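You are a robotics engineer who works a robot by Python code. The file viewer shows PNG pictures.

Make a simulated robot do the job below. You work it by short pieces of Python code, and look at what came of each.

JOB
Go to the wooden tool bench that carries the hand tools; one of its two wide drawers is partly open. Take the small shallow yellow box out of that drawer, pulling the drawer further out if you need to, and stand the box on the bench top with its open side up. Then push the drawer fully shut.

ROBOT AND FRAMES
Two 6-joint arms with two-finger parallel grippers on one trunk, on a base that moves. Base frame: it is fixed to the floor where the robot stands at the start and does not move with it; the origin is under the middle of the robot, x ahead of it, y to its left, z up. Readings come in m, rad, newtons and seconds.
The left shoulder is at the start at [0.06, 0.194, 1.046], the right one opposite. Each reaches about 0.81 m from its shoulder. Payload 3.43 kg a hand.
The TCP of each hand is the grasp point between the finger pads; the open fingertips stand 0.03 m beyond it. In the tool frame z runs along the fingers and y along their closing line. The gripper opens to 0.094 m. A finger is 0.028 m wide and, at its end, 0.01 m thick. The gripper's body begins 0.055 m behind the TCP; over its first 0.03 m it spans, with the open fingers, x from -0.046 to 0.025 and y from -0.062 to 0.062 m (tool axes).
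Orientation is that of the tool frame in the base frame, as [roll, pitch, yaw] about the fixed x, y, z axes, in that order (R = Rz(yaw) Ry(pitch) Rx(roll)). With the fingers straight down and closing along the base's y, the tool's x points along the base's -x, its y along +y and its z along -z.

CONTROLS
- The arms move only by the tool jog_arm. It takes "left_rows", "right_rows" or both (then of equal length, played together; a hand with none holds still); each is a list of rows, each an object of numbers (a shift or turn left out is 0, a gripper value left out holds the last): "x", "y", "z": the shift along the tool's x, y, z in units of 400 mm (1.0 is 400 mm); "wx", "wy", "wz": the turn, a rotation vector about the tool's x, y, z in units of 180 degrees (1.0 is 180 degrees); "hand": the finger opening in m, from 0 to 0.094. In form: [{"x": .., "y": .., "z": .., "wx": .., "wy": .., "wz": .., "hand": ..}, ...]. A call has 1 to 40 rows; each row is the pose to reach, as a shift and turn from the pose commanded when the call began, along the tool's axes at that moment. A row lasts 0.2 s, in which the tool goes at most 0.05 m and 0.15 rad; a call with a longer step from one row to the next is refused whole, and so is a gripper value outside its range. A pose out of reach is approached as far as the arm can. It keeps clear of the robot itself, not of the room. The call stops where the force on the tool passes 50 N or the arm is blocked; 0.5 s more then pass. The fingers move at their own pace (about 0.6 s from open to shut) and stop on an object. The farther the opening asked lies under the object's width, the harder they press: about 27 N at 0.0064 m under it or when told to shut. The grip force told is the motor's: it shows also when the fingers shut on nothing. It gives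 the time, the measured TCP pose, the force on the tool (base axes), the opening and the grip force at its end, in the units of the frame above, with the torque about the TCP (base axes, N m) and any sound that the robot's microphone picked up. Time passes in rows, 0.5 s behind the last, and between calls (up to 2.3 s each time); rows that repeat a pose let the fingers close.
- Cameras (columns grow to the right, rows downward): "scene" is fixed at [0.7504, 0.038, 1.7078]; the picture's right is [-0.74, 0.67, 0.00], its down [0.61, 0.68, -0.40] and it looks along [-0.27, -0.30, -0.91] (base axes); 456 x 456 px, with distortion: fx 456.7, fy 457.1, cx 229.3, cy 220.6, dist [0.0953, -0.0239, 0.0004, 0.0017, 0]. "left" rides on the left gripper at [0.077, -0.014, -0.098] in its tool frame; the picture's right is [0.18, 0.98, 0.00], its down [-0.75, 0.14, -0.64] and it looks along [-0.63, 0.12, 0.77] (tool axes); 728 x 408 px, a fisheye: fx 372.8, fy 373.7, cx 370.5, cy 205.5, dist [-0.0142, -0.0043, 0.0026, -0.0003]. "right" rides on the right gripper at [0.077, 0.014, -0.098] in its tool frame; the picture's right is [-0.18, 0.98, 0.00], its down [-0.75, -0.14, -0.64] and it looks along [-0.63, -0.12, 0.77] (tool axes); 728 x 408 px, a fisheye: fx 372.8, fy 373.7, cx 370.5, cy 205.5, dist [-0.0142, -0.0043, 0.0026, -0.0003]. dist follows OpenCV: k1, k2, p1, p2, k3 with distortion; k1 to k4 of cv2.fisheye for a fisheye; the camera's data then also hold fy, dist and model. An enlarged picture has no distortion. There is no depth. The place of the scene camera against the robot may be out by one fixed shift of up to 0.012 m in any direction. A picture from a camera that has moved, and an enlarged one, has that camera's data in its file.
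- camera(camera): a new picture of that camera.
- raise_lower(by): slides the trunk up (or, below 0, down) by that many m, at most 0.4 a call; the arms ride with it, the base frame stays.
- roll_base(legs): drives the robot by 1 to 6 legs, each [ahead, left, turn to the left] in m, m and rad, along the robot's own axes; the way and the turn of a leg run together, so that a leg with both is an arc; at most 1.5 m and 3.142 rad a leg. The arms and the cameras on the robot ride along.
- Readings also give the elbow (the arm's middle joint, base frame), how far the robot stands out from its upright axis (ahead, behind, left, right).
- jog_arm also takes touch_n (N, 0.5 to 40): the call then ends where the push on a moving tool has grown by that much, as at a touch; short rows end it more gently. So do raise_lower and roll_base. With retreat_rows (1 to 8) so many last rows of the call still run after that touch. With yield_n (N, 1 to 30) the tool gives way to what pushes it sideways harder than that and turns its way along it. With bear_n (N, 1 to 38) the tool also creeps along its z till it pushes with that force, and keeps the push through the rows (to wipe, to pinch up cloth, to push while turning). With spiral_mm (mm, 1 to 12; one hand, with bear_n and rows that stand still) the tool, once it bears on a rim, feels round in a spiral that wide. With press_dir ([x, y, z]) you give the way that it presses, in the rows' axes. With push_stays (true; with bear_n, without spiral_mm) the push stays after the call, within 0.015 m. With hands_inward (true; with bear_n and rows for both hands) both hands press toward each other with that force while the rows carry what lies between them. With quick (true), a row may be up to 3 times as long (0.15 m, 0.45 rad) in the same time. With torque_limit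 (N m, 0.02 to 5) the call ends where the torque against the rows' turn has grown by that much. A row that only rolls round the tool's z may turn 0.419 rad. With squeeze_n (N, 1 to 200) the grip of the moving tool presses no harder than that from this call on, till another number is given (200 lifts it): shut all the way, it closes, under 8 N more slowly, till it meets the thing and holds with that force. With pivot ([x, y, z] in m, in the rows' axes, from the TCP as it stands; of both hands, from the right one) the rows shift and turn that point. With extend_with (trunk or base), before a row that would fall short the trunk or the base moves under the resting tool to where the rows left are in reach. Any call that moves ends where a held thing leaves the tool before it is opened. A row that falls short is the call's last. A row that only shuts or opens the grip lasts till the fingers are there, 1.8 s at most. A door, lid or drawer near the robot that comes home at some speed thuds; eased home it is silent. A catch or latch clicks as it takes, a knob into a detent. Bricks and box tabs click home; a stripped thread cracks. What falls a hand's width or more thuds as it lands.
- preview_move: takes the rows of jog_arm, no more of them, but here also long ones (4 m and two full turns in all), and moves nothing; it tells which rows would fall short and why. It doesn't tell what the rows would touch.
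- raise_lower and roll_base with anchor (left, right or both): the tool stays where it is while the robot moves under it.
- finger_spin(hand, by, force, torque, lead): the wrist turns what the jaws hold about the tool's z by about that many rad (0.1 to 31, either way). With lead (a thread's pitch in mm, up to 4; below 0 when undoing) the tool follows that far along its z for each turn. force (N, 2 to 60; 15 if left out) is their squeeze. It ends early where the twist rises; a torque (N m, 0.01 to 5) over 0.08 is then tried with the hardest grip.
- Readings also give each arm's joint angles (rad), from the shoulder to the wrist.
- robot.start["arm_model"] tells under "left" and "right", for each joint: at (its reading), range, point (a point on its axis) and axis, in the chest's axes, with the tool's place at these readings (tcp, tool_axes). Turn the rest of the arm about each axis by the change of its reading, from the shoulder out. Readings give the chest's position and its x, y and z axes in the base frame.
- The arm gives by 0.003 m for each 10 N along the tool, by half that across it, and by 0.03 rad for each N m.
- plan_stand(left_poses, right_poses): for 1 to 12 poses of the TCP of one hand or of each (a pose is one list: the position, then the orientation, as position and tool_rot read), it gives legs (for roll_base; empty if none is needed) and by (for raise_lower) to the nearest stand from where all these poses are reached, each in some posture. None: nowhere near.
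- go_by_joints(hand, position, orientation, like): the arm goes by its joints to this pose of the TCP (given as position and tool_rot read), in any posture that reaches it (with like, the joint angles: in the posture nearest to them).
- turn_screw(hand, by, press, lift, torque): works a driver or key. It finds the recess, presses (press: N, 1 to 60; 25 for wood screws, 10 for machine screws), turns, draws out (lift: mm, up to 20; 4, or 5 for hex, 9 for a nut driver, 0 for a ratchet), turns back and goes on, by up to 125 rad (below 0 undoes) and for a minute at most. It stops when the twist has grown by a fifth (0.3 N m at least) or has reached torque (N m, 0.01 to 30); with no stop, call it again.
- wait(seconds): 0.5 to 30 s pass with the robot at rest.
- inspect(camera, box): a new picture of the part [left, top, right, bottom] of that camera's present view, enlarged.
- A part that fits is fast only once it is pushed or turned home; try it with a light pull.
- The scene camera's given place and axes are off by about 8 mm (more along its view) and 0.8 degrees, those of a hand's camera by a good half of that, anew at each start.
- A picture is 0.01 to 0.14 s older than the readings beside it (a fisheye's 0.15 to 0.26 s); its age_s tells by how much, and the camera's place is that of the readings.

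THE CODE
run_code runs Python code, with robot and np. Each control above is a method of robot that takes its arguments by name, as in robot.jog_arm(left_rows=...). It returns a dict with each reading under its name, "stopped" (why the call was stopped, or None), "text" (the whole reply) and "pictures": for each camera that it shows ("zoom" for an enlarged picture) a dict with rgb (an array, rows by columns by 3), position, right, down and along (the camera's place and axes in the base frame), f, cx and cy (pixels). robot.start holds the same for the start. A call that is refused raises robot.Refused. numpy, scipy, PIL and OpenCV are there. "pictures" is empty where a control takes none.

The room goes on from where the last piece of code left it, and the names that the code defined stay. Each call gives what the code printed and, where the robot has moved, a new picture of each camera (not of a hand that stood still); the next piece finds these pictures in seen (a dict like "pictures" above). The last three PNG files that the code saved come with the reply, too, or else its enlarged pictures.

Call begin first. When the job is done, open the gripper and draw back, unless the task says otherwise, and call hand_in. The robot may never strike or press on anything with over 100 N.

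Request:
begin()

```text
The code runs in /workdir/runs/start0.
time_s: 0.0
left_position: [0.3544, 0.0255, 1.143]
left_tool_rot: [-3.141, 0.002, 3.141]
left_contact_force: [0.2, 0.3, 0.6]
left_ft_torque: [0.02, 0.0, -0.02]
left_gripper_width: 0.0939
left_grip_force: 0.0
left_joint angles: [-0.73, 0.272, 0.0, 1.677, -0.26, 1.435, 0.796]
left_elbow: [0.1518, 0.2207, 1.3533]
right_position: [0.3869, -0.2895, 1.1258]
right_tool_rot: [3.141, 0.0, -3.141]
right_contact_force: [-0.4, 0.0, -0.6]
right_ft_torque: [-0.02, 0.01, -0.03]
right_gripper_width: 0.0938
right_grip_force: 0.2
right_joint angles: [-0.028, 0.031, 0.0, 1.724, -0.354, 1.407, 0.089]
right_elbow: [0.1057, -0.3021, 1.3451]
trunk travel left (down, up): [-0.475, 0.115]
robot x, y, heading: [0.0034, -0.0034, 0.002]
stands out: [0.433, 0.309, 0.355, 0.363]
chest position: [0.0001, -0.0, 1.046]
chest axes: [[1.0, 0.0, 0.0002], [0.0, 1.0, 0.0], [-0.0002, 0.0, 1.0]]
at 0 s; pictures: scene, right, left
```

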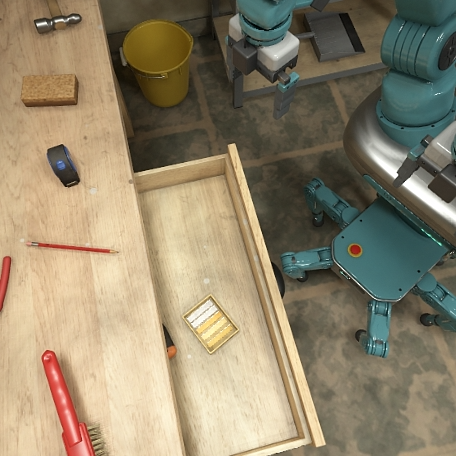

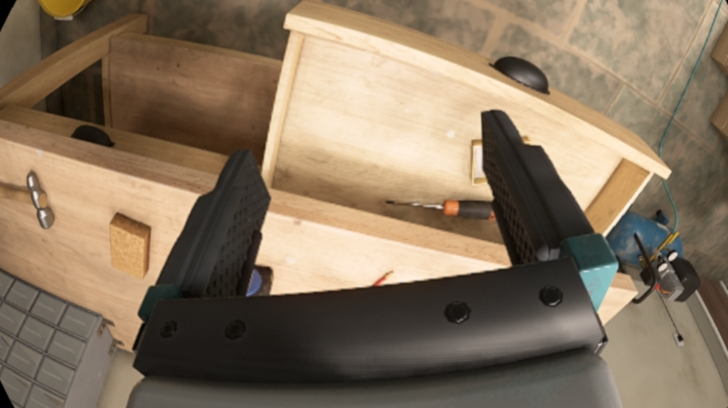

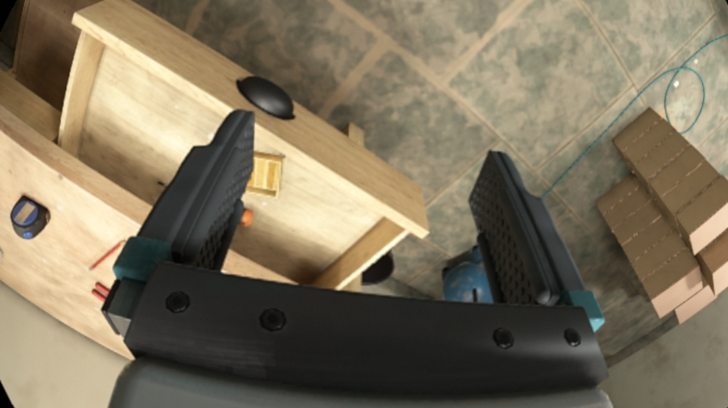

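```python
print(robot.start.keys())
for k,v in robot.start.items():
    if k not in('pictures','text'): print(k,v)
for c,p in robot.start['pictures'].items():
    print(c,{k:v for k,v in p.items() if k!='rgb'})
r=robot.inspect(camera='scene',box=[160,270,270,380])
print(r['text'])
print({k:v for k,v in r['pictures']['zoom'].items() if k!='rgb'}, r['pictures']['zoom']['rgb'].shape)
```

```text
dict_keys(['stopped', 'text', 'time_s', 'left_position', 'left_tool_rot', 'left_contact_force', 'left_ft_torque', 'left_gripper_width', 'left_grip_force', 'left_joint angles', 'left_elbow', 'right_position', 'right_tool_rot', 'right_contact_force', 'right_ft_torque', 'right_gripper_width', 'right_grip_force', 'right_joint angles', 'right_elbow', 'trunk travel left (down, up)', 'robot x, y, heading', 'stands out', 'chest position', 'chest axes', 'pictures', 'arm_model'])
stopped None
time_s 0.0
left_position [0.3544, 0.0255, 1.143]
left_tool_rot [-3.141, 0.002, 3.141]
left_contact_force [0.2, 0.3, 0.6]
left_ft_torque [0.02, 0.0, -0.02]
left_gripper_width 0.0939
left_grip_force 0.0
left_joint angles [-0.73, 0.272, 0.0, 1.677, -0.26, 1.435, 0.796]
left_elbow [0.1518, 0.2207, 1.3533]
right_position [0.3869, -0.2895, 1.1258]
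right_tool_rot [3.141, 0.0, -3.141]
right_contact_force [-0.4, 0.0, -0.6]
right_ft_torque [-0.02, 0.01, -0.03]
right_gripper_width 0.0938
right_grip_force 0.2
right_joint angles [-0.028, 0.031, 0.0, 1.724, -0.354, 1.407, 0.089]
right_elbow [0.1057, -0.3021, 1.3451]
trunk travel left (down, up) [-0.475, 0.115]
robot x, y, heading [0.0034, -0.0034, 0.002]
stands out [0.433, 0.309, 0.355, 0.363]
chest position [0.0001, -0.0, 1.046]
chest axes [[1.0, 0.0, 0.0002], [0.0, 1.0, 0.0], [-0.0002, 0.0, 1.0]]
arm_model {'left': {'at': [-0.7292, 0.27227, 0.0, 1.67656, -0.26023, 1.43518, 0.79622], 'range': [[-2.25147, 2.25147], [-1.46608, 2.05949], [0.0, 0.0], [0.03491, 2.56563], [-2.86234, 2.86234], [-2.00713, 2.00713], [-3.00197, 3.00197]], 'point': [[0.0601, 0.1408, -0.1468], [0.0602, 0.1944, 0.0], [0.0794, 0.2098, 0.0923], [0.1493, 0.2216, 0.3067], [0.2213, 0.1609, 0.3281], [0.3539, 0.0254, 0.3023], [0.3539, 0.0253, 0.2323]], 'axis': [[0.0002, 0.3429, 0.9394], [0.6662, 0.7005, -0.2558], [0.0, 0.0, 0.0], [0.6662, 0.7005, -0.2558], [-0.693, 0.7083, 0.1345], [0.7147, 0.6995, -0.0009], [0.0002, 0.0011, 1.0]], 'slides': [False, False, False, False, False, False, False], 'tcp': [0.3539, 0.0252, 0.0973], 'tool_axes': [[-1.0, 0.0, 0.0002], [0.0, 1.0, -0.0011], [-0.0002, -0.0011, -1.0]]}, 'right': {'at': [-0.02705, 0.03054, 0.0, 1.72439, -0.35465, 1.40726, 0.08901], 'range': [[-2.25147, 2.25147], [-1.46608, 2.05949], [0.0, 0.0], [0.03491, 2.56563], [-2.86234, 2.86234], [-2.00713, 2.00713], [-3.00197, 3.00197]], 'point': [[0.0601, -0.1408, -0.1468], [0.0602, -0.1944, 0.0], [0.0631, -0.2271, 0.0898], [0.1049, -0.3021, 0.2985], [0.1998, -0.3058, 0.3162], [0.3879, -0.289, 0.2851], [0.3878, -0.289, 0.2151]], 'axis': [[-0.0002, 0.3429, -0.9394], [-0.027, 0.939, 0.3428], [0.0, 0.0, 0.0], [-0.027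, 0.939, 0.3428], [0.9827, 0.0878, -0.163], [-0.0889, 0.996, 0.0002], [-0.0002, 0.0002, -1.0]], 'slides': [False, False, False, False, False, False, False], 'tcp': [0.3878, -0.289, 0.0801], 'tool_axes': [[-1.0, -0.0001, 0.0002], [-0.0001, 1.0, 0.0002], [-0.0002, 0.0002, -1.0]]}}
scene {'position': array([0.7504, 0.038 , 1.7078]), 'right': array([-0.7444,  0.6677,  0.    ]), 'down': array([ 0.6106,  0.6807, -0.4046]), 'along': array([-0.2702, -0.3012, -0.9145]), 'f': 456.7, 'cx': 229.3, 'cy': 220.6, 'fy': 457.1, 'dist': array([ 0.0953, -0.0239,  0.0004,  0.0017,  0.    ]), 'model': 'radial', 'age_s': 0.1}
right {'position': array([ 0.3095, -0.2736,  1.2231]), 'right': array([0.1829, 0.9831, 0.001 ]), 'down': array([ 0.7536, -0.1409,  0.642 ]), 'along': array([ 0.6314, -0.1166, -0.7667]), 'f': 372.8, 'cx': 370.5, 'cy': 205.5, 'fy': 373.7, 'dist': array([-0.0142, -0.0043,  0.0026, -0.0003]), 'model': 'fisheye', 'age_s': 0.214}
left {'position': array([0.2782, 0.0113, 1.2421]), 'right': array([-1.847e-01,  9.828e-01, -6.000e-04]), 'down': array([0.7531, 0.142 , 0.6424]), 'along': array([ 0.6314,  0.1181, -0.7664]), 'f': 372.8, 'cx': 370.5, 'cy': 205.5, 'fy': 373.7, 'dist': array([-0.0142, -0.0043,  0.0026, -0.0003]), 'model': 'fisheye', 'age_s': 0.237}
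4.16 times; it has an f, cx and cy of its own
{'position': array([0.7504, 0.038 , 1.7078]), 'right': array([-0.7444,  0.6677,  0.    ]), 'down': array([ 0.6106,  0.6807, -0.4046]), 'along': array([-0.2702, -0.3012, -0.9145]), 'f': 1898.4, 'cx': 287.1, 'cy': -201.6, 'age_s': 0.1} (456, 456, 3)
at 0 s; pictures: 002_zoom.png
```

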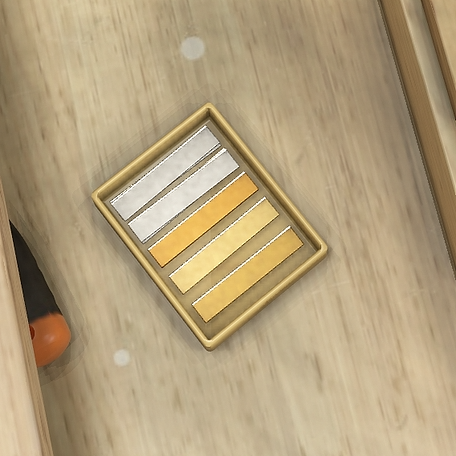

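```python
import cv2
from PIL import Image
from scipy.spatial.transform import Rotation as Rot
def ray(p,u,v):
    f=p['f'];fy=p.get('fy',f)
    K=np.array([[f,0,p['cx']],[0,fy,p['cy']],[0,0,1.]])
    pt=np.array([[[u,v]]],float)
    m=p.get('model')
    if m=='fisheye':
        xd=(u-p['cx'])/f; yd=(v-p['cy'])/fy
        td=np.hypot(xd,yd); k=p['dist']; t=td
        for i in range(30):
            g=t*(1+k[0]*t**2+k[1]*t**4+k[2]*t**6+k[3]*t**8)-td
            dg=1+3*k[0]*t**2+5*k[1]*t**4+7*k[2]*t**6+9*k[3]*t**8
            t-=g/dg
        s=np.sin(t)/td if td>1e-9 else 1
        d=np.array([xd*s,yd*s,np.cos(t)])
    elif m=='radial':
        x,y=cv2.undistortPoints(pt,K,np.array(p['dist']))[0,0]; d=np.array([x,y,1.])
    else:
        d=np.array([(u-p['cx'])/f,(v-p['cy'])/fy,1.])
    w=d[0]*np.array(p['right'])+d[1]*np.array(p['down'])+d[2]*np.array(p['along'])
    return np.array(p['position']),w/np.linalg.norm(w)
def proj(p,X):
    X=np.array(X,float)-p['position']
    d=np.array([X@p['right'],X@p['down'],X@p['along']])
    f=p['f'];fy=p.get('fy',f);m=p.get('model')
    if m=='fisheye':
        r=np.hypot(d[0],d[1]);t=np.arctan2(r,d[2]);k=p['dist']
        td=t*(1+k[0]*t**2+k[1]*t**4+k[2]*t**6+k[3]*t**8)
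        x,y=d[0]/r*td,d[1]/r*td
    elif m=='radial':
        x,y=d[0]/d[2],d[1]/d[2];k1,k2,p1,p2,k3=p['dist'];r2=x*x+y*y
        c=1+k1*r2+k2*r2*r2+k3*r2**3
        x,y=x*c+2*p1*x*y+p2*(r2+2*x*x), y*c+p1*(r2+2*y*y)+2*p2*x*y
    else: x,y=d[0]/d[2],d[1]/d[2]
    return np.array([f*x+p['cx'],fy*y+p['cy']])
def onz(p,u,v,z):
    o,d=ray(p,u,v); return o+d*(z-o[2])/d[2]
def tri(*obs):
    A=np.zeros((3,3));b=np.zeros(3);rs=[]
    for p,u,v in obs:
        o,d=ray(p,u,v);M=np.eye(3)-np.outer(d,d);A+=M;b+=M@o;rs.append((o,M))
    X=np.linalg.solve(A,b)
    return X,[round(float(np.linalg.norm(M@(X-o))),4) for o,M in rs]
np.set_printoptions(precision=4,suppress=True)
S0=robot.start['pictures']
def save(img,name,scale=1):
    im=Image.fromarray(np.asarray(img).astype(np.uint8))
    if scale!=1: im=im.resize((int(im.width*scale),int(im.height*scale)),Image.LANCZOS)
    im.save(name)
save(S0['scene']['rgb'],'s.png',2);save(S0['left']['rgb'],'l.png',2);save(S0['right']['rgb'],'r.png',2)
```

```text
at 0 s; pictures: s.png, l.png, r.png
```

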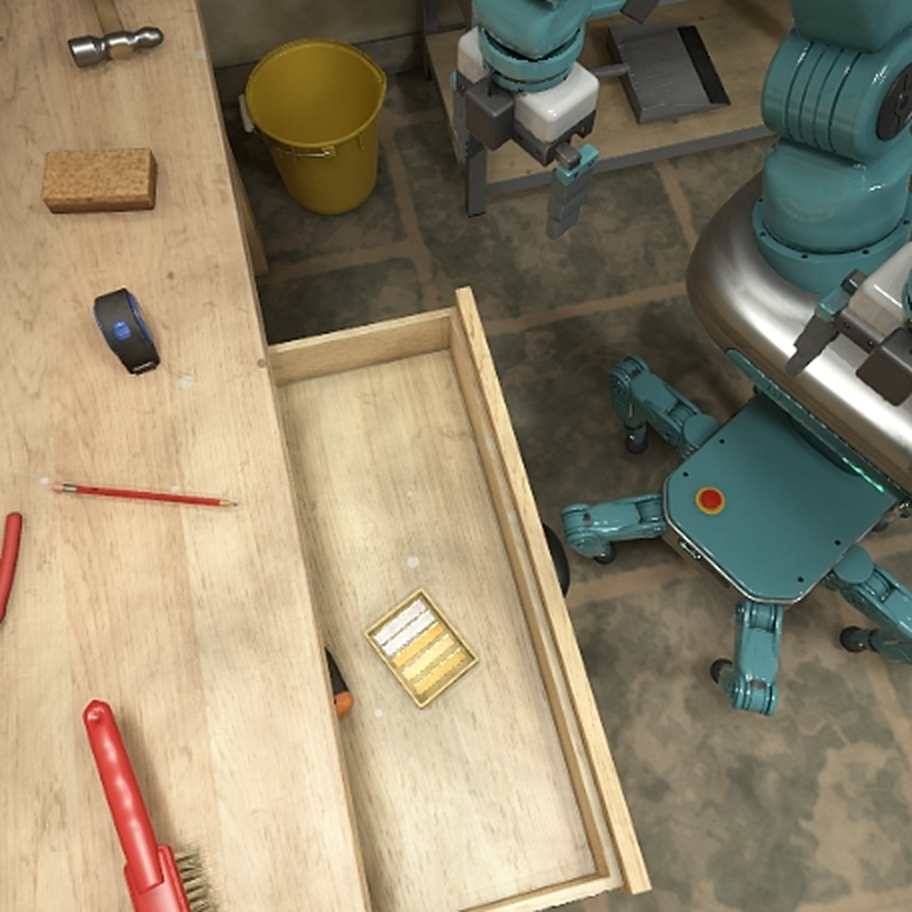

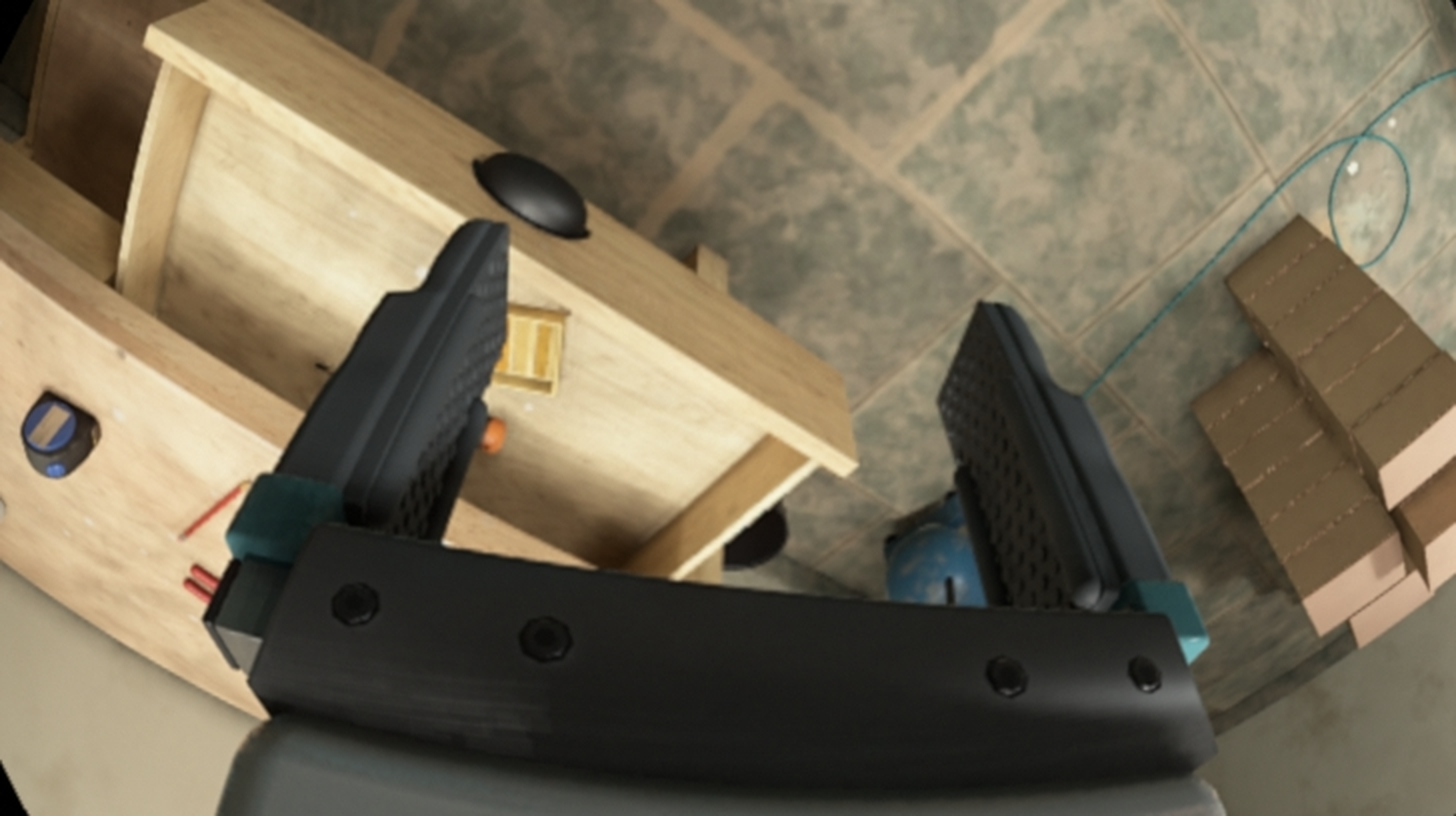

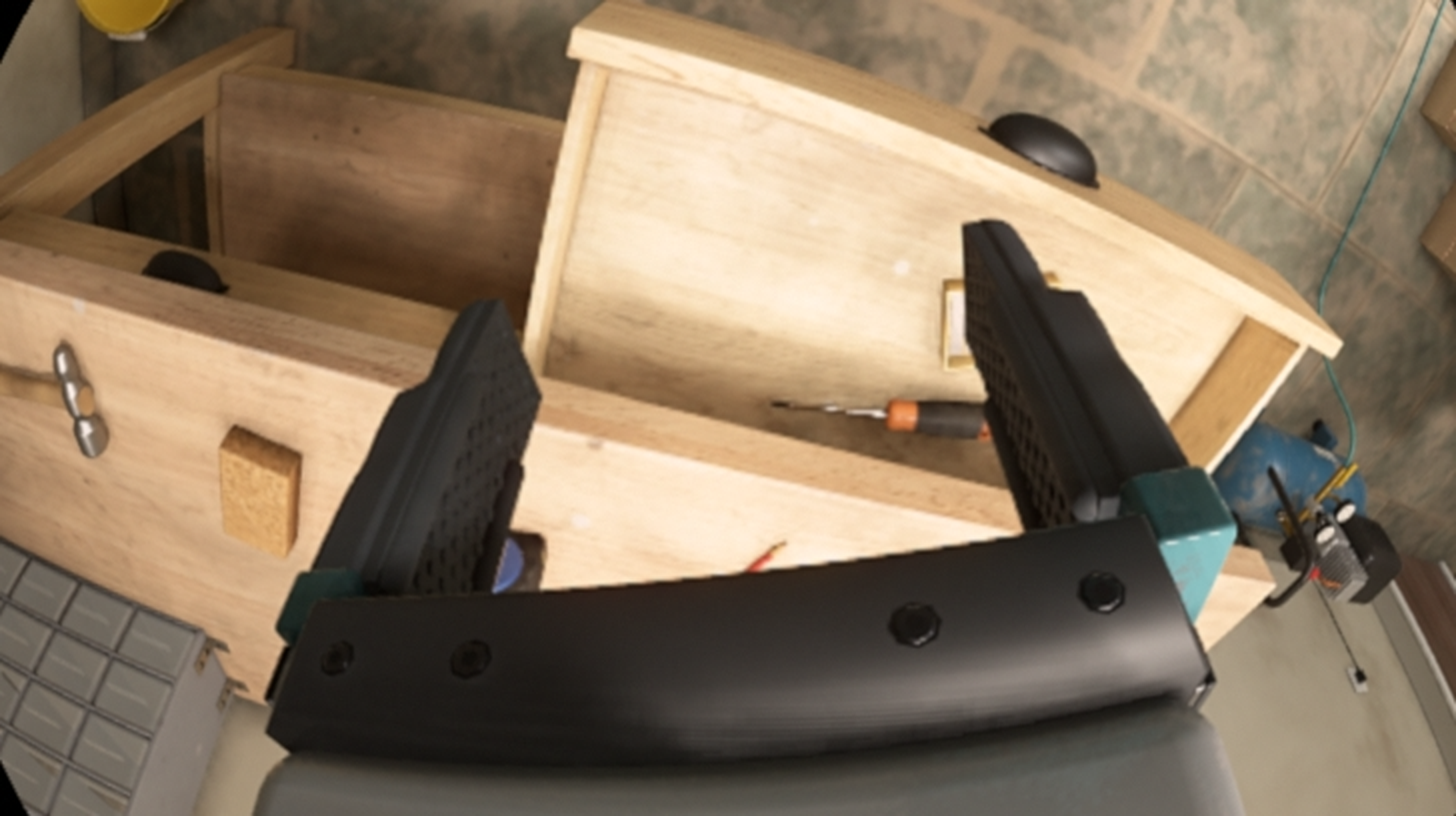

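```python
sc,L,R=S0['scene'],S0['left'],S0['right']
def h(x): return x/2-0.25
def T(name,s=None,r=None,l=None):
    obs=[(p,h(q[0]),h(q[1])) for p,q in((sc,s),(R,r),(L,l)) if q]
    X,e=tri(*obs); print(name,X,e)
    if r and l: print('     hands only',tri(*obs[-2:]))
    return X
T('front R outer',(469,287),(574,28),(150,25))
T('front R inner',(456,290),(567,55),(144,45))
T('front L outer',(651,888),(1342,343),(858,463))
T('front L inner',(632,893),(1335,357),(845,476))
T('spot floor',(413,562),(901,267),(421,272))
T('spot bench',(186,381),(581,521),(118,412))
T('knot bench',(262,363),(596,444),(121,353))
T('pencil tip',(237,504),(786,543),(249,482))
T('box c near-left',(480,659),None,(567,313))
T('box c far-left',(422,710),None,(556,394))
T('box c near-right',(420,589),(943,281),None)
T('box c far-right',(365,633),(945,368),None)
```

```text
front R outer [ 0.3612 -0.3738  0.8347] [0.0094, 0.0032, 0.0067]
     hands only (array([ 0.363 , -0.3722,  0.8273]), [0.0015, 0.0015])
front R inner [ 0.3748 -0.3809  0.8349] [0.009, 0.0029, 0.0067]
     hands only (array([ 0.3769, -0.3799,  0.8272]), [0.0016, 0.0016])
front L outer [0.6476 0.1662 0.8342] [0.0026, 0.0031, 0.0048]
     hands only (array([0.6586, 0.1759, 0.8225]), [0.0001, 0.0001])
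front L inner [0.6612 0.1595 0.8358] [0.0037, 0.0013, 0.0049]
     hands only (array([0.6695, 0.1678, 0.8271]), [0.0006, 0.0006])
spot floor [ 0.5977 -0.2036  0.7325] [0.0056, 0.0018, 0.0055]
     hands only (array([ 0.6029, -0.2018,  0.7236]), [0.0018, 0.0018])
spot bench [ 0.6696 -0.4575  0.8844] [0.0082, 0.0046, 0.0048]
     hands only (array([ 0.6724, -0.4554,  0.8805]), [0.0021, 0.0021])
knot bench [ 0.601  -0.4229  0.8853] [0.0084, 0.0044, 0.0055]
     hands only (array([ 0.6045, -0.4215,  0.8802]), [0.0025, 0.0025])
pencil tip [ 0.7098 -0.3166  0.8914] [0.0061, 0.0036, 0.0059]
     hands only (array([ 0.7174, -0.3165,  0.8846]), [0.0031, 0.0031])
box c near-left [ 0.6144 -0.0753  0.7427] [0.0063, 0.0063]
box c far-left [ 0.6929 -0.0781  0.7516] [0.0044, 0.0044]
box c near-right [ 0.6101 -0.176   0.7409] [0.0039, 0.0039]
box c far-right [ 0.6852 -0.1777  0.751 ] [0.0029, 0.0029]
at 0 s; pictures: none, as the robot has not moved
```

```python
Z=r['pictures']['zoom']
for z in (0.745,):
    C=[onz(Z,*q,z) for q in [(209,102),(329,249),(209,350),(92,195)]]
    print(np.array(C)); print([np.linalg.norm(C[i]-C[(i+1)%4]) for i in range(4)], np.mean(C,0))
    print([np.degrees(np.arctan2(*(C[(i+1)%4]-C[i])[[1,0]])) for i in range(4)])
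n=np.array([0.880,-0.475,0]);t=np.array([0.475,0.880,0])
for q in [(197,0),(235,190),(270,360),(325,650),(372,908)]:
    X=onz(sc,h(q[0]),h(q[1]),0.884);print('edge',X,X@n,X@t)
for q in [(469,287),(651,888),(456,290),(632,893),(450,312),(597,878)]:
    X=onz(sc,h(q[0]),h(q[1]),0.834);print('front',X,X@n,X@t)
for q in [(688,270),(720,345),(800,420)]:
  for z in (0.7,0.8,0.9):
    X=onz(sc,h(q[0]),h(q[1]),z);print('trunk',X)
for q in [(565,520),(620,365),(760,710)]:
    X=onz(sc,h(q[0]),h(q[1]),0.15);print('leg',X)
a=robot.inspect(camera='scene',box=[200,0,330,130])
b=robot.inspect(camera='scene',box=[276,60,456,240])
```

```text
[[ 0.6109 -0.1781  0.745 ]
 [ 0.6154 -0.081   0.745 ]
 [ 0.6924 -0.0841  0.745 ]
 [ 0.6867 -0.1814  0.745 ]]
[np.float64(0.09723831941593833), np.float64(0.07708054428489251), np.float64(0.0974282811489165), np.float64(0.07587975635686853)] [ 0.6513 -0.1311  0.745 ]
[np.float64(87.32255360842791), np.float64(-2.3101845207106506), np.float64(-93.38307030442083), np.float64(177.557766807104)]
edge [ 0.3528 -0.8832  0.884 ] 0.72997802262794 -0.6095982410807217
edge [ 0.4885 -0.6264  0.884 ] 0.7274384091204373 -0.31921928455344967
edge [ 0.59   -0.4305  0.884 ] 0.7237053601391923 -0.09852994201220326
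edge [ 0.7313 -0.1623  0.884 ] 0.7206393478697305 0.20456508115644922
edge [0.8271 0.02   0.884 ] 0.718326705323249 0.4104489837511965
front [ 0.3567 -0.3842  0.834 ] 0.4964055325813959 -0.16870472839057837
front [0.6465 0.1639 0.834 ] 0.491043154529626 0.4512982694610044
front [ 0.3702 -0.3911  0.834 ] 0.511575961818993 -0.1682862092405481
front [0.6612 0.1559 0.834 ] 0.5077660416256277 0.45127558641042437
front [ 0.3944 -0.3741  0.834 ] 0.5247563473759833 -0.14187751824748596
front [0.6753 0.1289 0.834 ] 0.5329986130247711 0.43423519840950386
trunk [ 0.0678 -0.2769  0.7   ]
trunk [ 0.1355 -0.2457  0.8   ]
trunk [ 0.2032 -0.2144  0.9   ]
trunk [ 0.1209 -0.1743  0.7   ]
trunk [ 0.1833 -0.1532  0.8   ]
trunk [ 0.2458 -0.1322  0.9   ]
trunk [ 0.1286 -0.0416  0.7   ]
trunk [ 0.1903 -0.0337  0.8   ]
trunk [ 0.252  -0.0258  0.9   ]
leg [ 0.2512 -0.2342  0.15  ]
leg [-0.0487 -0.3883  0.15  ]
leg [0.2445 0.2053 0.15  ]
at 0 s; pictures: 003_zoom.png, 004_zoom.png
```

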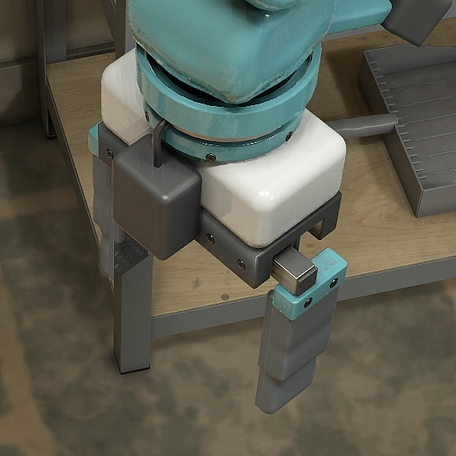

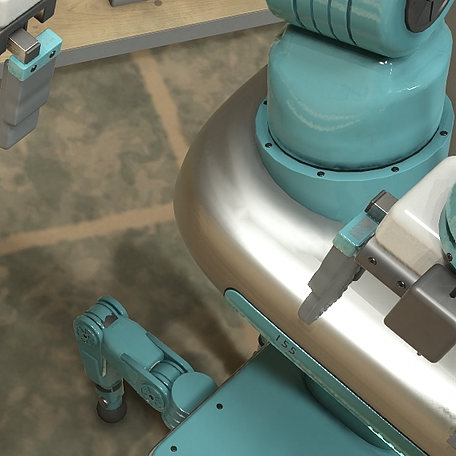

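```python
for nm,q,z in [('pencil tip',(237,504),.888),('pencil end',(55,487),.888),('brush tip',(97,702),.9),('brush br',(205,860),.89),('pliers',(15,515),.89),('shelf',(475,215),0),('bucket',(335,212),0)]:
    X=onz(sc,h(q[0]),h(q[1]),z);print(nm,X,X@n,X@t)
r=robot.roll_base(legs=[[0,0,-0.49],[0.15,0,0]])
print(r['text'])
```

```text
pencil tip [ 0.708  -0.3246  0.888 ] 0.7772871671648847 0.050638266126201516
pencil end [ 0.824  -0.4526  0.888 ] 0.9401233713449186 -0.006831263749743379
brush tip [ 0.8998 -0.2537  0.9   ] 0.9123325802896249 0.204130557498859
brush br [ 0.9037 -0.0955  0.89  ] 0.8405785906727598 0.34521306687852144
pliers [ 0.8654 -0.4515  0.89  ] 0.9760446852022195 0.013731134735377126
shelf [-0.1585 -0.9212  0.    ] 0.298084713828744 -0.8859288126754694
bucket [ 0.0743 -1.1403  0.    ] 0.6070562802593368 -0.9681259177153941
time_s: 6.5
left_position: [0.4562, -0.216, 1.1438]
left_tool_rot: [-3.141, -0.001, 2.653]
left_contact_force: [-0.4, -1.3, -0.5]
left_ft_torque: [0.02, 0.01, -0.01]
left_gripper_width: 0.0939
left_grip_force: 0.0
left_joint angles: [-0.73, 0.272, 0.0, 1.677, -0.26, 1.435, 0.798]
left_elbow: [0.365, 0.0554, 1.3506]
right_position: [0.3379, -0.5096, 1.1248]
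right_tool_rot: [3.139, -0.002, 2.653]
right_contact_force: [-0.1, -0.3, 0.3]
right_ft_torque: [0.02, 0.01, 0.02]
right_gripper_width: 0.0938
right_grip_force: 0.0
right_joint angles: [-0.026, 0.03, 0.0, 1.726, -0.354, 1.407, 0.089]
right_elbow: [0.0808, -0.385, 1.3454]
trunk travel left (down, up): [-0.475, 0.115]
robot x, y, heading: [0.1327, -0.0712, -0.49]
stands out: [0.434, 0.306, 0.355, 0.364]
chest position: [0.1321, -0.071, 1.046]
chest axes: [[0.8826, -0.4701, -0.0006], [0.4701, 0.8826, 0.0008], [0.0001, -0.001, 1.0]]
at 7 s; pictures: scene, right, left
```

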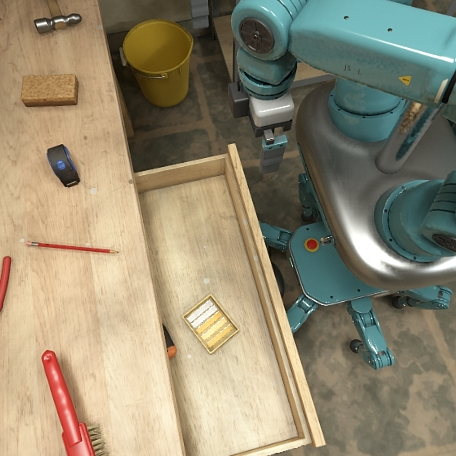

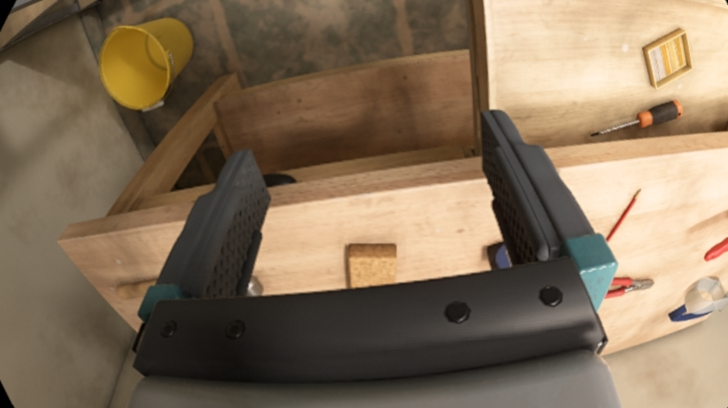

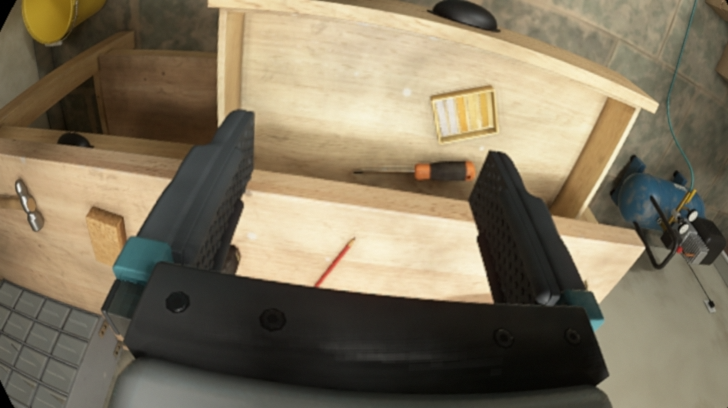

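```python
S1=dict(seen)
last=r
def pose(hand,rr=None):
    rr=rr or last
    return np.array(rr[hand+'_position']),Rot.from_euler('xyz',rr[hand+'_tool_rot']).as_matrix()
def mkrows(hand,P,Rm=None,step=0.03,astep=0.1,grip=None,hold=0,nrows=None):
    p0,R0=pose(hand)
    if Rm is None: Rm=R0
    d=R0.T@(np.array(P)-p0); w=Rot.from_matrix(R0.T@Rm).as_rotvec()
    N=nrows or max(1,int(np.ceil(max(np.linalg.norm(d)/step,np.linalg.norm(w)/astep))))
    rows=[]
    for i in list(range(1,N+1))+[N]*hold:
        s=i/N
        row=dict(x=d[0]*s/.4,y=d[1]*s/.4,z=d[2]*s/.4,wx=w[0]*s/np.pi,wy=w[1]*s/np.pi,wz=w[2]*s/np.pi)
        row={k:float(v) for k,v in row.items()}
        if grip is not None: row['hand']=grip
        rows.append(row)
    return rows
def brief(rr,hand):
    print('t',rr['time_s'],'stopped',rr['stopped'],'pos',rr[hand+'_position'],'rot',rr[hand+'_tool_rot'],'F',rr[hand+'_contact_force'],'w',rr[hand+'_gripper_width'],'gf',rr[hand+'_grip_force'])
    keys=('time_s','left_','right_','trunk','robot x','stands','chest')
    for ln in rr['text'].split('\n'):
        if not ln.startswith(keys): print('  >',ln)
def move(hand,P,Rm=None,step=0.03,astep=0.1,grip=None,hold=0,nrows=None,**kw):
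    global last
    rows=mkrows(hand,P,Rm,step,astep,grip,hold,nrows)
    last=robot.jog_arm(**{hand+'_rows':rows},**kw)
    brief(last,hand);return last
def Rdown(ang):
    y=np.array([np.cos(ang),np.sin(ang),0]);z=np.array([0,0,-1.]);x=np.cross(y,z)
    return np.stack([x,y,z],1)
Rg=Rdown(np.radians(-2.8))
place=0.81*n+0.175*t
print(place)
for P in ([0.651,-0.131,0.98],[0.651,-0.131,0.76],[place[0],place[1],0.915],[place[0],place[1],0.96]):
    print(P,robot.preview_move(left_rows=mkrows('left',P,Rg,nrows=4))['text'])
```

```text
[ 0.7959 -0.2307  0.    ]
[0.651, -0.131, 0.98] every row is in reach
[0.651, -0.131, 0.76] every row is in reach
[np.float64(0.7959250000000001), np.float64(-0.23074999999999998), 0.915] every row is in reach
[np.float64(0.7959250000000001), np.float64(-0.23074999999999998), 0.96] left hand would fall short: row 4 (row 4: the arm is stretched; short by 0.012 m and 0.035 rad; the last pose is in reach with the trunk moved by 0.05 m; with extend_with the robot looks for a place from which the rows are in reach)
at 7 s; pictures: scene
```

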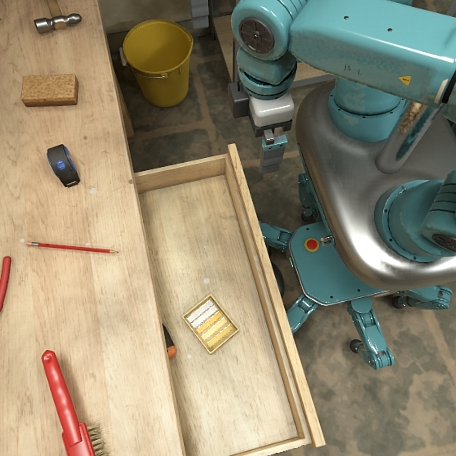

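```python
for q in [(300,160),(320,215),(345,262)]:
  for z in (0.75,0.85):
    X=onz(sc,*q,z);print('trunk',X,X@n,X@t)
last=robot.roll_base(legs=[[0.04,0,0]]);brief(last,'left');print(last['robot x, y, heading'])
move('left',[0.645,-0.125,0.98],Rg)
print(last['left_joint angles'],last['left_elbow'],last['chest position'])
```

```text
trunk [ 0.2326 -0.2826  0.75  ] 0.33891310795838664 -0.13816671574951406
trunk [ 0.2867 -0.2491  0.85  ] 0.37058870746158284 -0.0830355071726176
trunk [ 0.3031 -0.1489  0.75  ] 0.3374476620443962 0.012884239424928756
trunk [ 0.3498 -0.1294  0.85  ] 0.3692762627914836 0.05224483251065347
trunk [ 0.3451 -0.0348  0.75  ] 0.3201598539095265 0.1333125053347909
trunk [ 0.3874 -0.0272  0.85  ] 0.3537934043470368 0.16009967328897853
t 8.3 stopped None pos [0.4913, -0.2339, 1.1429] rot [-3.14, 0.001, 2.65] F [-0.7, -0.7, 0.1] w 0.0939 gf 0.1
[0.1689, -0.0913, -0.486]
t 11.2 stopped None pos [0.6447, -0.123, 0.9798] rot [-3.14, -0.004, 1.52] F [0.5, -0.4, 0.3] w 0.0939 gf 0.1
  > left joints allow a turn about the tool's z of: [2.269, -3.665]
[-0.127, 0.356, 0.0, 1.92, -0.429, 0.96, -0.74] [0.4728, 0.0554, 1.319] [0.1674, -0.0897, 1.0457]
at 11 s; pictures: scene, right, left
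```

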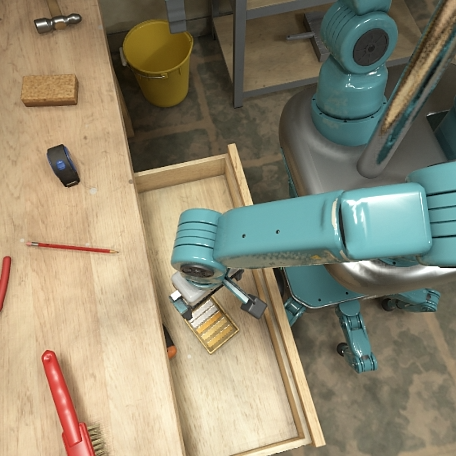

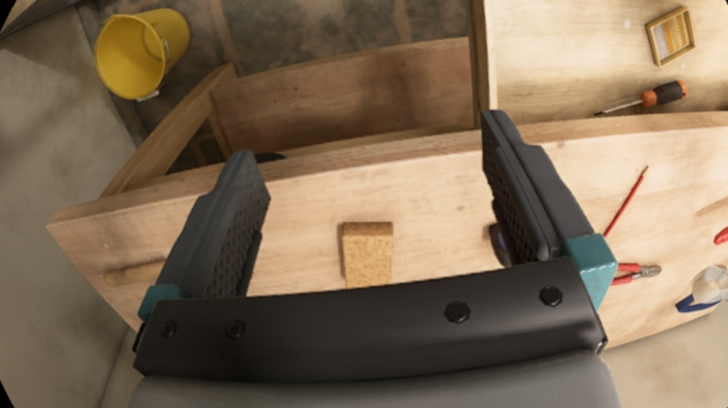

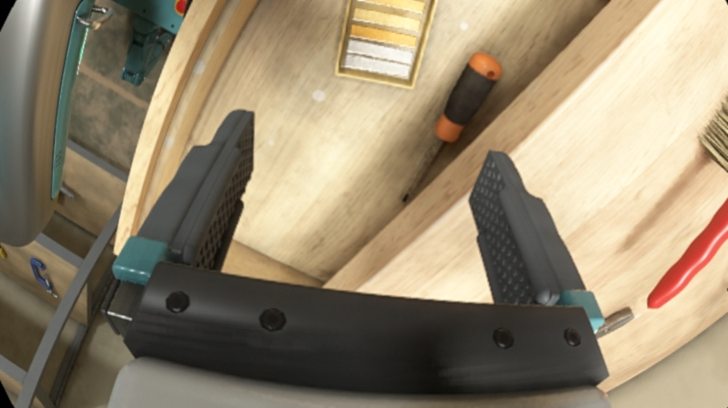

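```python
S2=dict(seen)
move('left',[0.640,-0.085,0.90],Rg)
A=robot.camera(camera='left')['pictures']['left']
c=proj(A,[0.651,-0.131,0.745]);print(c)
ZA=robot.inspect(camera='left',box=[int(c[0]-130),max(0,int(c[1]-75)),int(c[0]+130),max(0,int(c[1]-75))+150])['pictures']['zoom']
print(ZA['rgb'].shape,{k:v for k,v in ZA.items() if k!='rgb'})
```

```text
t 12.9 stopped None pos [0.6399, -0.0868, 0.8999] rot [3.136, 0.004, 1.521] F [-0.4, 0.0, 0.6] w 0.0939 gf 0.1
  > left joints allow a turn about the tool's z of: [2.269, -3.665]
[375.784  111.8741]
(728, 728, 3) {'position': array([ 0.6294, -0.0091,  0.9997]), 'right': array([0.9909, 0.1344, 0.0041]), 'down': array([ 0.0998, -0.7564,  0.6464]), 'along': array([ 0.0899, -0.6401, -0.7631]), 'f': 921.1, 'cx': 350.1, 'cy': 625.4, 'age_s': 0.232}
at 13 s; pictures: scene, left, 017_zoom.png
```

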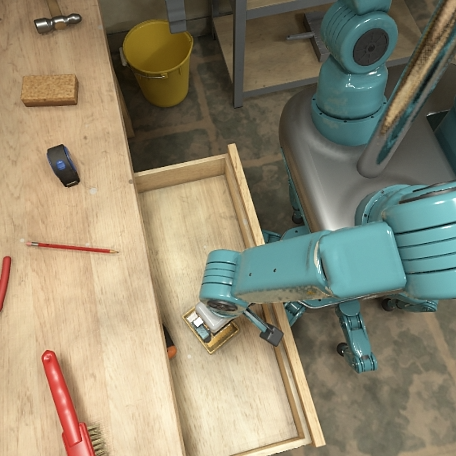

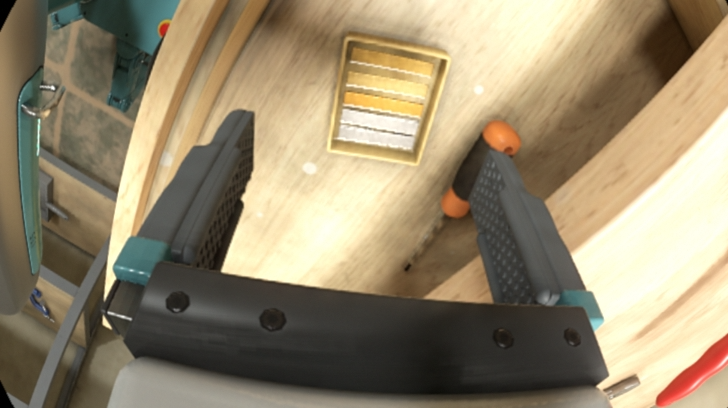

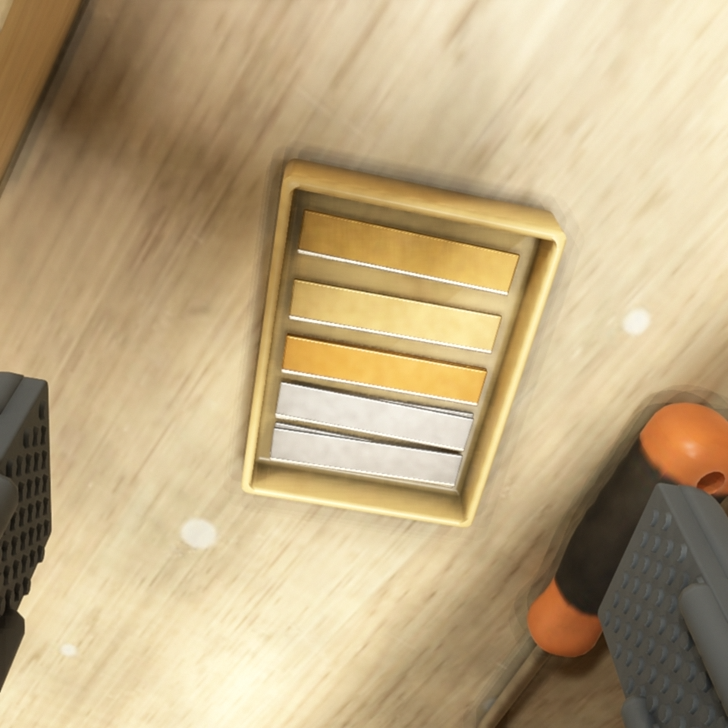

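```python
move('left',[0.585,-0.01,0.90],Rg)
B=robot.camera(camera='left')['pictures']['left']
c=proj(B,[0.651,-0.131,0.745]);print(c)
ZB=robot.inspect(camera='left',box=[int(c[0]-100),max(0,int(c[1]-75)),int(c[0]+100),max(0,int(c[1]-75))+150])['pictures']['zoom']
```

```text
t 14.3 stopped None pos [0.5859, -0.0115, 0.8997] rot [-3.138, -0.003, 1.527] F [-0.1, -0.5, -0.9] w 0.0939 gf 0.3
  > left joints allow a turn about the tool's z of: [2.269, -3.665]
[424.4608 200.5721]
at 14 s; pictures: scene, left, 021_zoom.png
```

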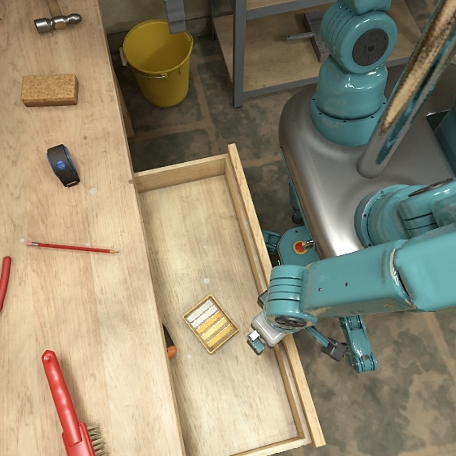

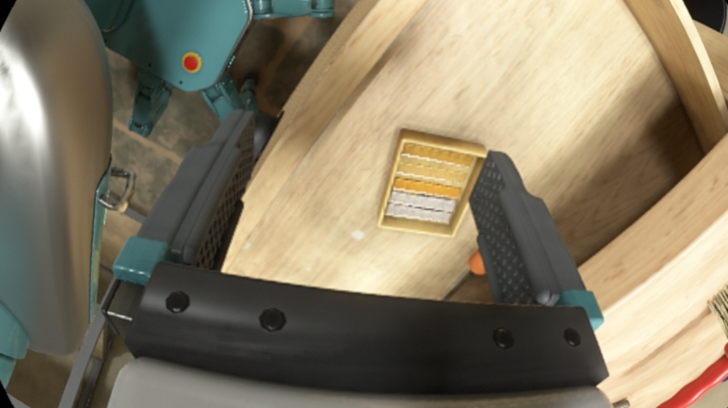

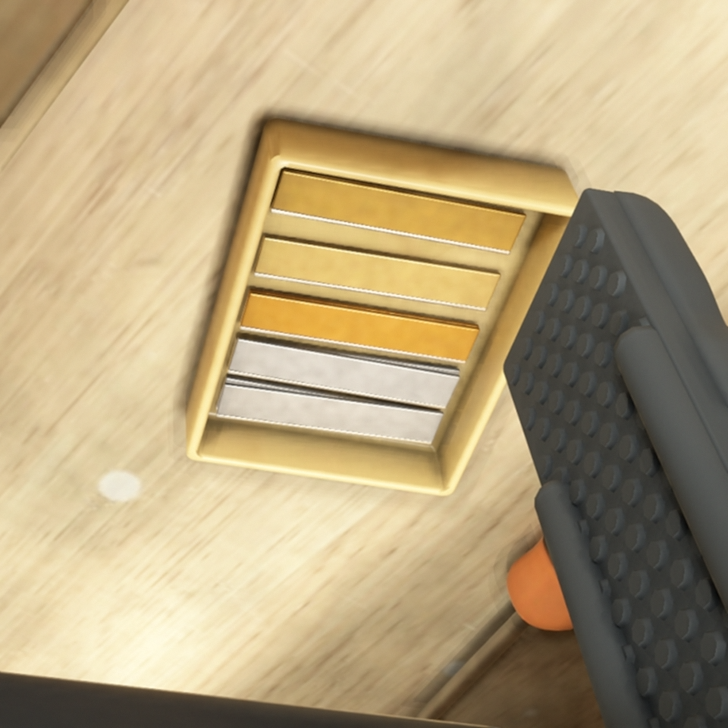

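```python
print('spot',tri((ZA,198,533),(ZB,120,486)),tri((ZA,198,533),(ZB,120,486),(S2['left'],318.5,95.5),(S1['left'],407,92)))
print('-Y-X',tri((ZA,243,491),(ZB,187,459)),tri((ZA,243,491),(ZB,187,459),(S2['left'],335,73),(S1['left'],430,96)))
print('-Y+X',tri((ZA,470,527),(ZB,452,495)),tri((ZA,470,527),(ZB,452,495),(S2['left'],414,88),(S1['left'],439,143)))
print('+Y-X',tri((ZA,284,177),(ZB,268,157)))
print('strip',tri((ZA,298,251),(ZB,271,211)),tri((ZA,509,294),(ZB,513,253)))
print('bottom corner',tri((ZA,289,160),(ZB,265,120)),tri((ZA,553,212),(ZB,563,168)))
for z in (0.745,0.75):
    C=np.array([onz(ZA,*q,z) for q in [(242,492),(283,177),(567,234),(471,528)]])
    print(C,[np.linalg.norm(C[i]-C[(i+1)%4]) for i in range(4)], np.mean(C,0))
    print([np.degrees(np.arctan2(*(C[(i+1)%4]-C[i])[[1,0]])) for i in range(4)])
for q in [(430,316),(560,216),(640,152),(720,90)]:
    X=onz(A,*q,0.882);print('edge',X,X@n,X@t)
save(A['rgb'],'l.png',2)
```

```text
spot (array([ 0.6008, -0.2102,  0.7155]), [0.0001, 0.0001]) (array([ 0.6008, -0.2033,  0.7229]), [0.0015, 0.0007, 0.0024, 0.0015])
-Y-X (array([ 0.6169, -0.1776,  0.7349]), [0.0002, 0.0002]) (array([ 0.6152, -0.1733,  0.7368]), [0.0032, 0.0023, 0.0037, 0.0035])
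-Y+X (array([ 0.6962, -0.183 ,  0.7328]), [0.0, 0.0]) (array([ 0.6932, -0.1764,  0.7394]), [0.0022, 0.0003, 0.0027, 0.0011])
+Y-X (array([ 0.6215, -0.0787,  0.7348]), [0.0007, 0.0007])
strip (array([ 0.6273, -0.1018,  0.721 ]), [0.0004, 0.0004]) (array([ 0.6924, -0.1059,  0.7206]), [0.0001, 0.0001])
bottom corner (array([ 0.622, -0.079,  0.716]), [0.0008, 0.0008]) (array([ 0.7006, -0.0833,  0.7129]), [0.0007, 0.0007])
[[ 0.6173 -0.1714  0.745 ]
 [ 0.6221 -0.0756  0.745 ]
 [ 0.6984 -0.0796  0.745 ]
 [ 0.6936 -0.1754  0.745 ]] [np.float64(0.09590735685035381), np.float64(0.0763837441555844), np.float64(0.0958919569061532), np.float64(0.07642876772360349)] [ 0.6578 -0.1255  0.745 ]
[np.float64(87.10513637131541), np.float64(-2.9773084052184386), np.float64(-92.86794954718916), np.float64(177.0342928641379)]
[[ 0.6175 -0.1682  0.75  ]
 [ 0.6223 -0.0743  0.75  ]
 [ 0.697  -0.0782  0.75  ]
 [ 0.6923 -0.1721  0.75  ]] [np.float64(0.09402460543986395), np.float64(0.07488425958244761), np.float64(0.09400950781101869), np.float64(0.07492839929557835)] [ 0.6573 -0.1232  0.75  ]
[np.float64(87.10513637131537), np.float64(-2.977308405218441), np.float64(-92.86794954718914), np.float64(177.03429286413788)]
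edge [ 0.689  -0.1868  0.882 ] 0.6950603068989473 0.16288128683545733
edge [ 0.7323 -0.1026  0.882 ] 0.6931716985330347 0.25760294323096705
edge [ 0.7593 -0.0607  0.882 ] 0.697061358054304 0.30723964471529563
edge [ 0.7956 -0.0166  0.882 ] 0.7080311388819734 0.3633623019098905
at 14 s; pictures: l.png
```

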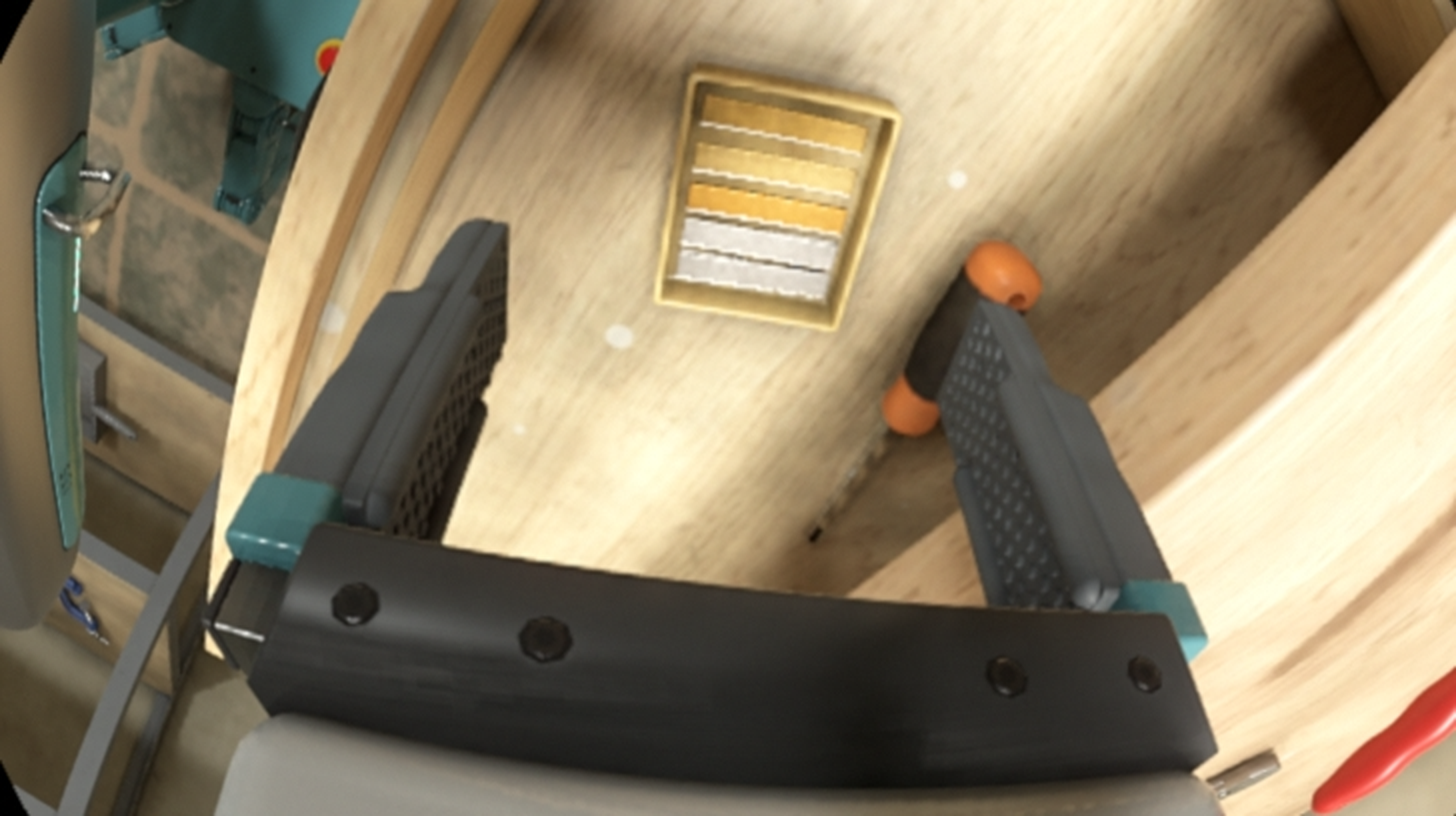

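```python
for z in (0.875,0.882):
  for q in [(1148,498),(1300,371),(1450,238)]:
    X=onz(A,h(q[0]),h(q[1]),z);print('edge',X,X@n,X@t)
for q in [(850,592),(1095,398),(1385,105)]:
    o,d=ray(A,h(q[0]),h(q[1])); s=(0.722-o@n)/(d@n);print('lower edge',o+s*d)
p0,R0=pose('left')
for x in (-.014,.014):
    for y in (-.047,.047):
        print(x,y,2*proj(B,p0+R0@np.array([x,y,.03]))+.5)
for q in [(507,224),(505,345),(980,302),(938,400)]:
    o,d=ray(B,h(q[0]),h(q[1]));o=R0.T@(o-p0);d=R0.T@d;print(o+d*(0.03-o[2])/d[2])
print('screwdriver',onz(ZA,690,440,0.735),onz(ZA,565,620,0.733),onz(ZA,640,437,0.735))
```

```text
edge [ 0.7604 -0.1301  0.875 ] 0.7309387339366988 0.24673919431364505
edge [ 0.7875 -0.0807  0.875 ] 0.731351919518321 0.3030070782718068
edge [ 0.822  -0.0296  0.875 ] 0.7374269935758399 0.3643775192621238
edge [ 0.7531 -0.1233  0.882 ] 0.7212417841567719 0.24922134860237388
edge [ 0.7786 -0.0767  0.882 ] 0.7216317756800833 0.30233065046184165
edge [ 0.8112 -0.0285  0.882 ] 0.7273658271361375 0.36025607872615856
lower edge [ 0.6994 -0.2242  0.8394]
lower edge [ 0.7534 -0.1243  0.8394]
lower edge [ 0.8164 -0.0075  0.8367]
-0.014 -0.047 [509.3033 322.5654]
-0.014 0.047 [932.9118 385.911 ]
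0.014 -0.047 [511.4313 203.341 ]
0.014 0.047 [976.13   280.2178]
[ 0.0094 -0.0478  0.03  ]
[-0.0201 -0.048   0.03  ]
[0.0092 0.0497 0.03  ]
[-0.0176  0.0496  0.03  ]
screwdriver [ 0.7587 -0.1392  0.735 ] [ 0.741  -0.2195  0.733 ] [ 0.7423 -0.1403  0.735 ]
at 14 s; pictures: none, as the robot has not moved
```

```python
Rg=Rdown(np.radians(-2.9))
move('left',[0.652,-0.124,0.92],Rg)
move('left',[0.657,-0.126,0.80],Rg,step=0.01,touch_n=5)
Cp=robot.camera(camera='left')['pictures']['left']
save(Cp['rgb'],'l.png',2)
```

```text
t 15.7 stopped None pos [0.6522, -0.123, 0.9195] rot [-3.141, -0.001, 1.518] F [0.0, -0.9, -0.2] w 0.0939 gf 0.0
  > left joints allow a turn about the tool's z of: [2.269, -3.665]
t 21.1 stopped None pos [0.6562, -0.1263, 0.8025] rot [3.14, 0.001, 1.52] F [1.0, -0.1, 0.5] w 0.0939 gf 0.0
  > left joints allow a turn about the tool's z of: [2.443, -3.491]
at 21 s; pictures: scene, left, l.png
```

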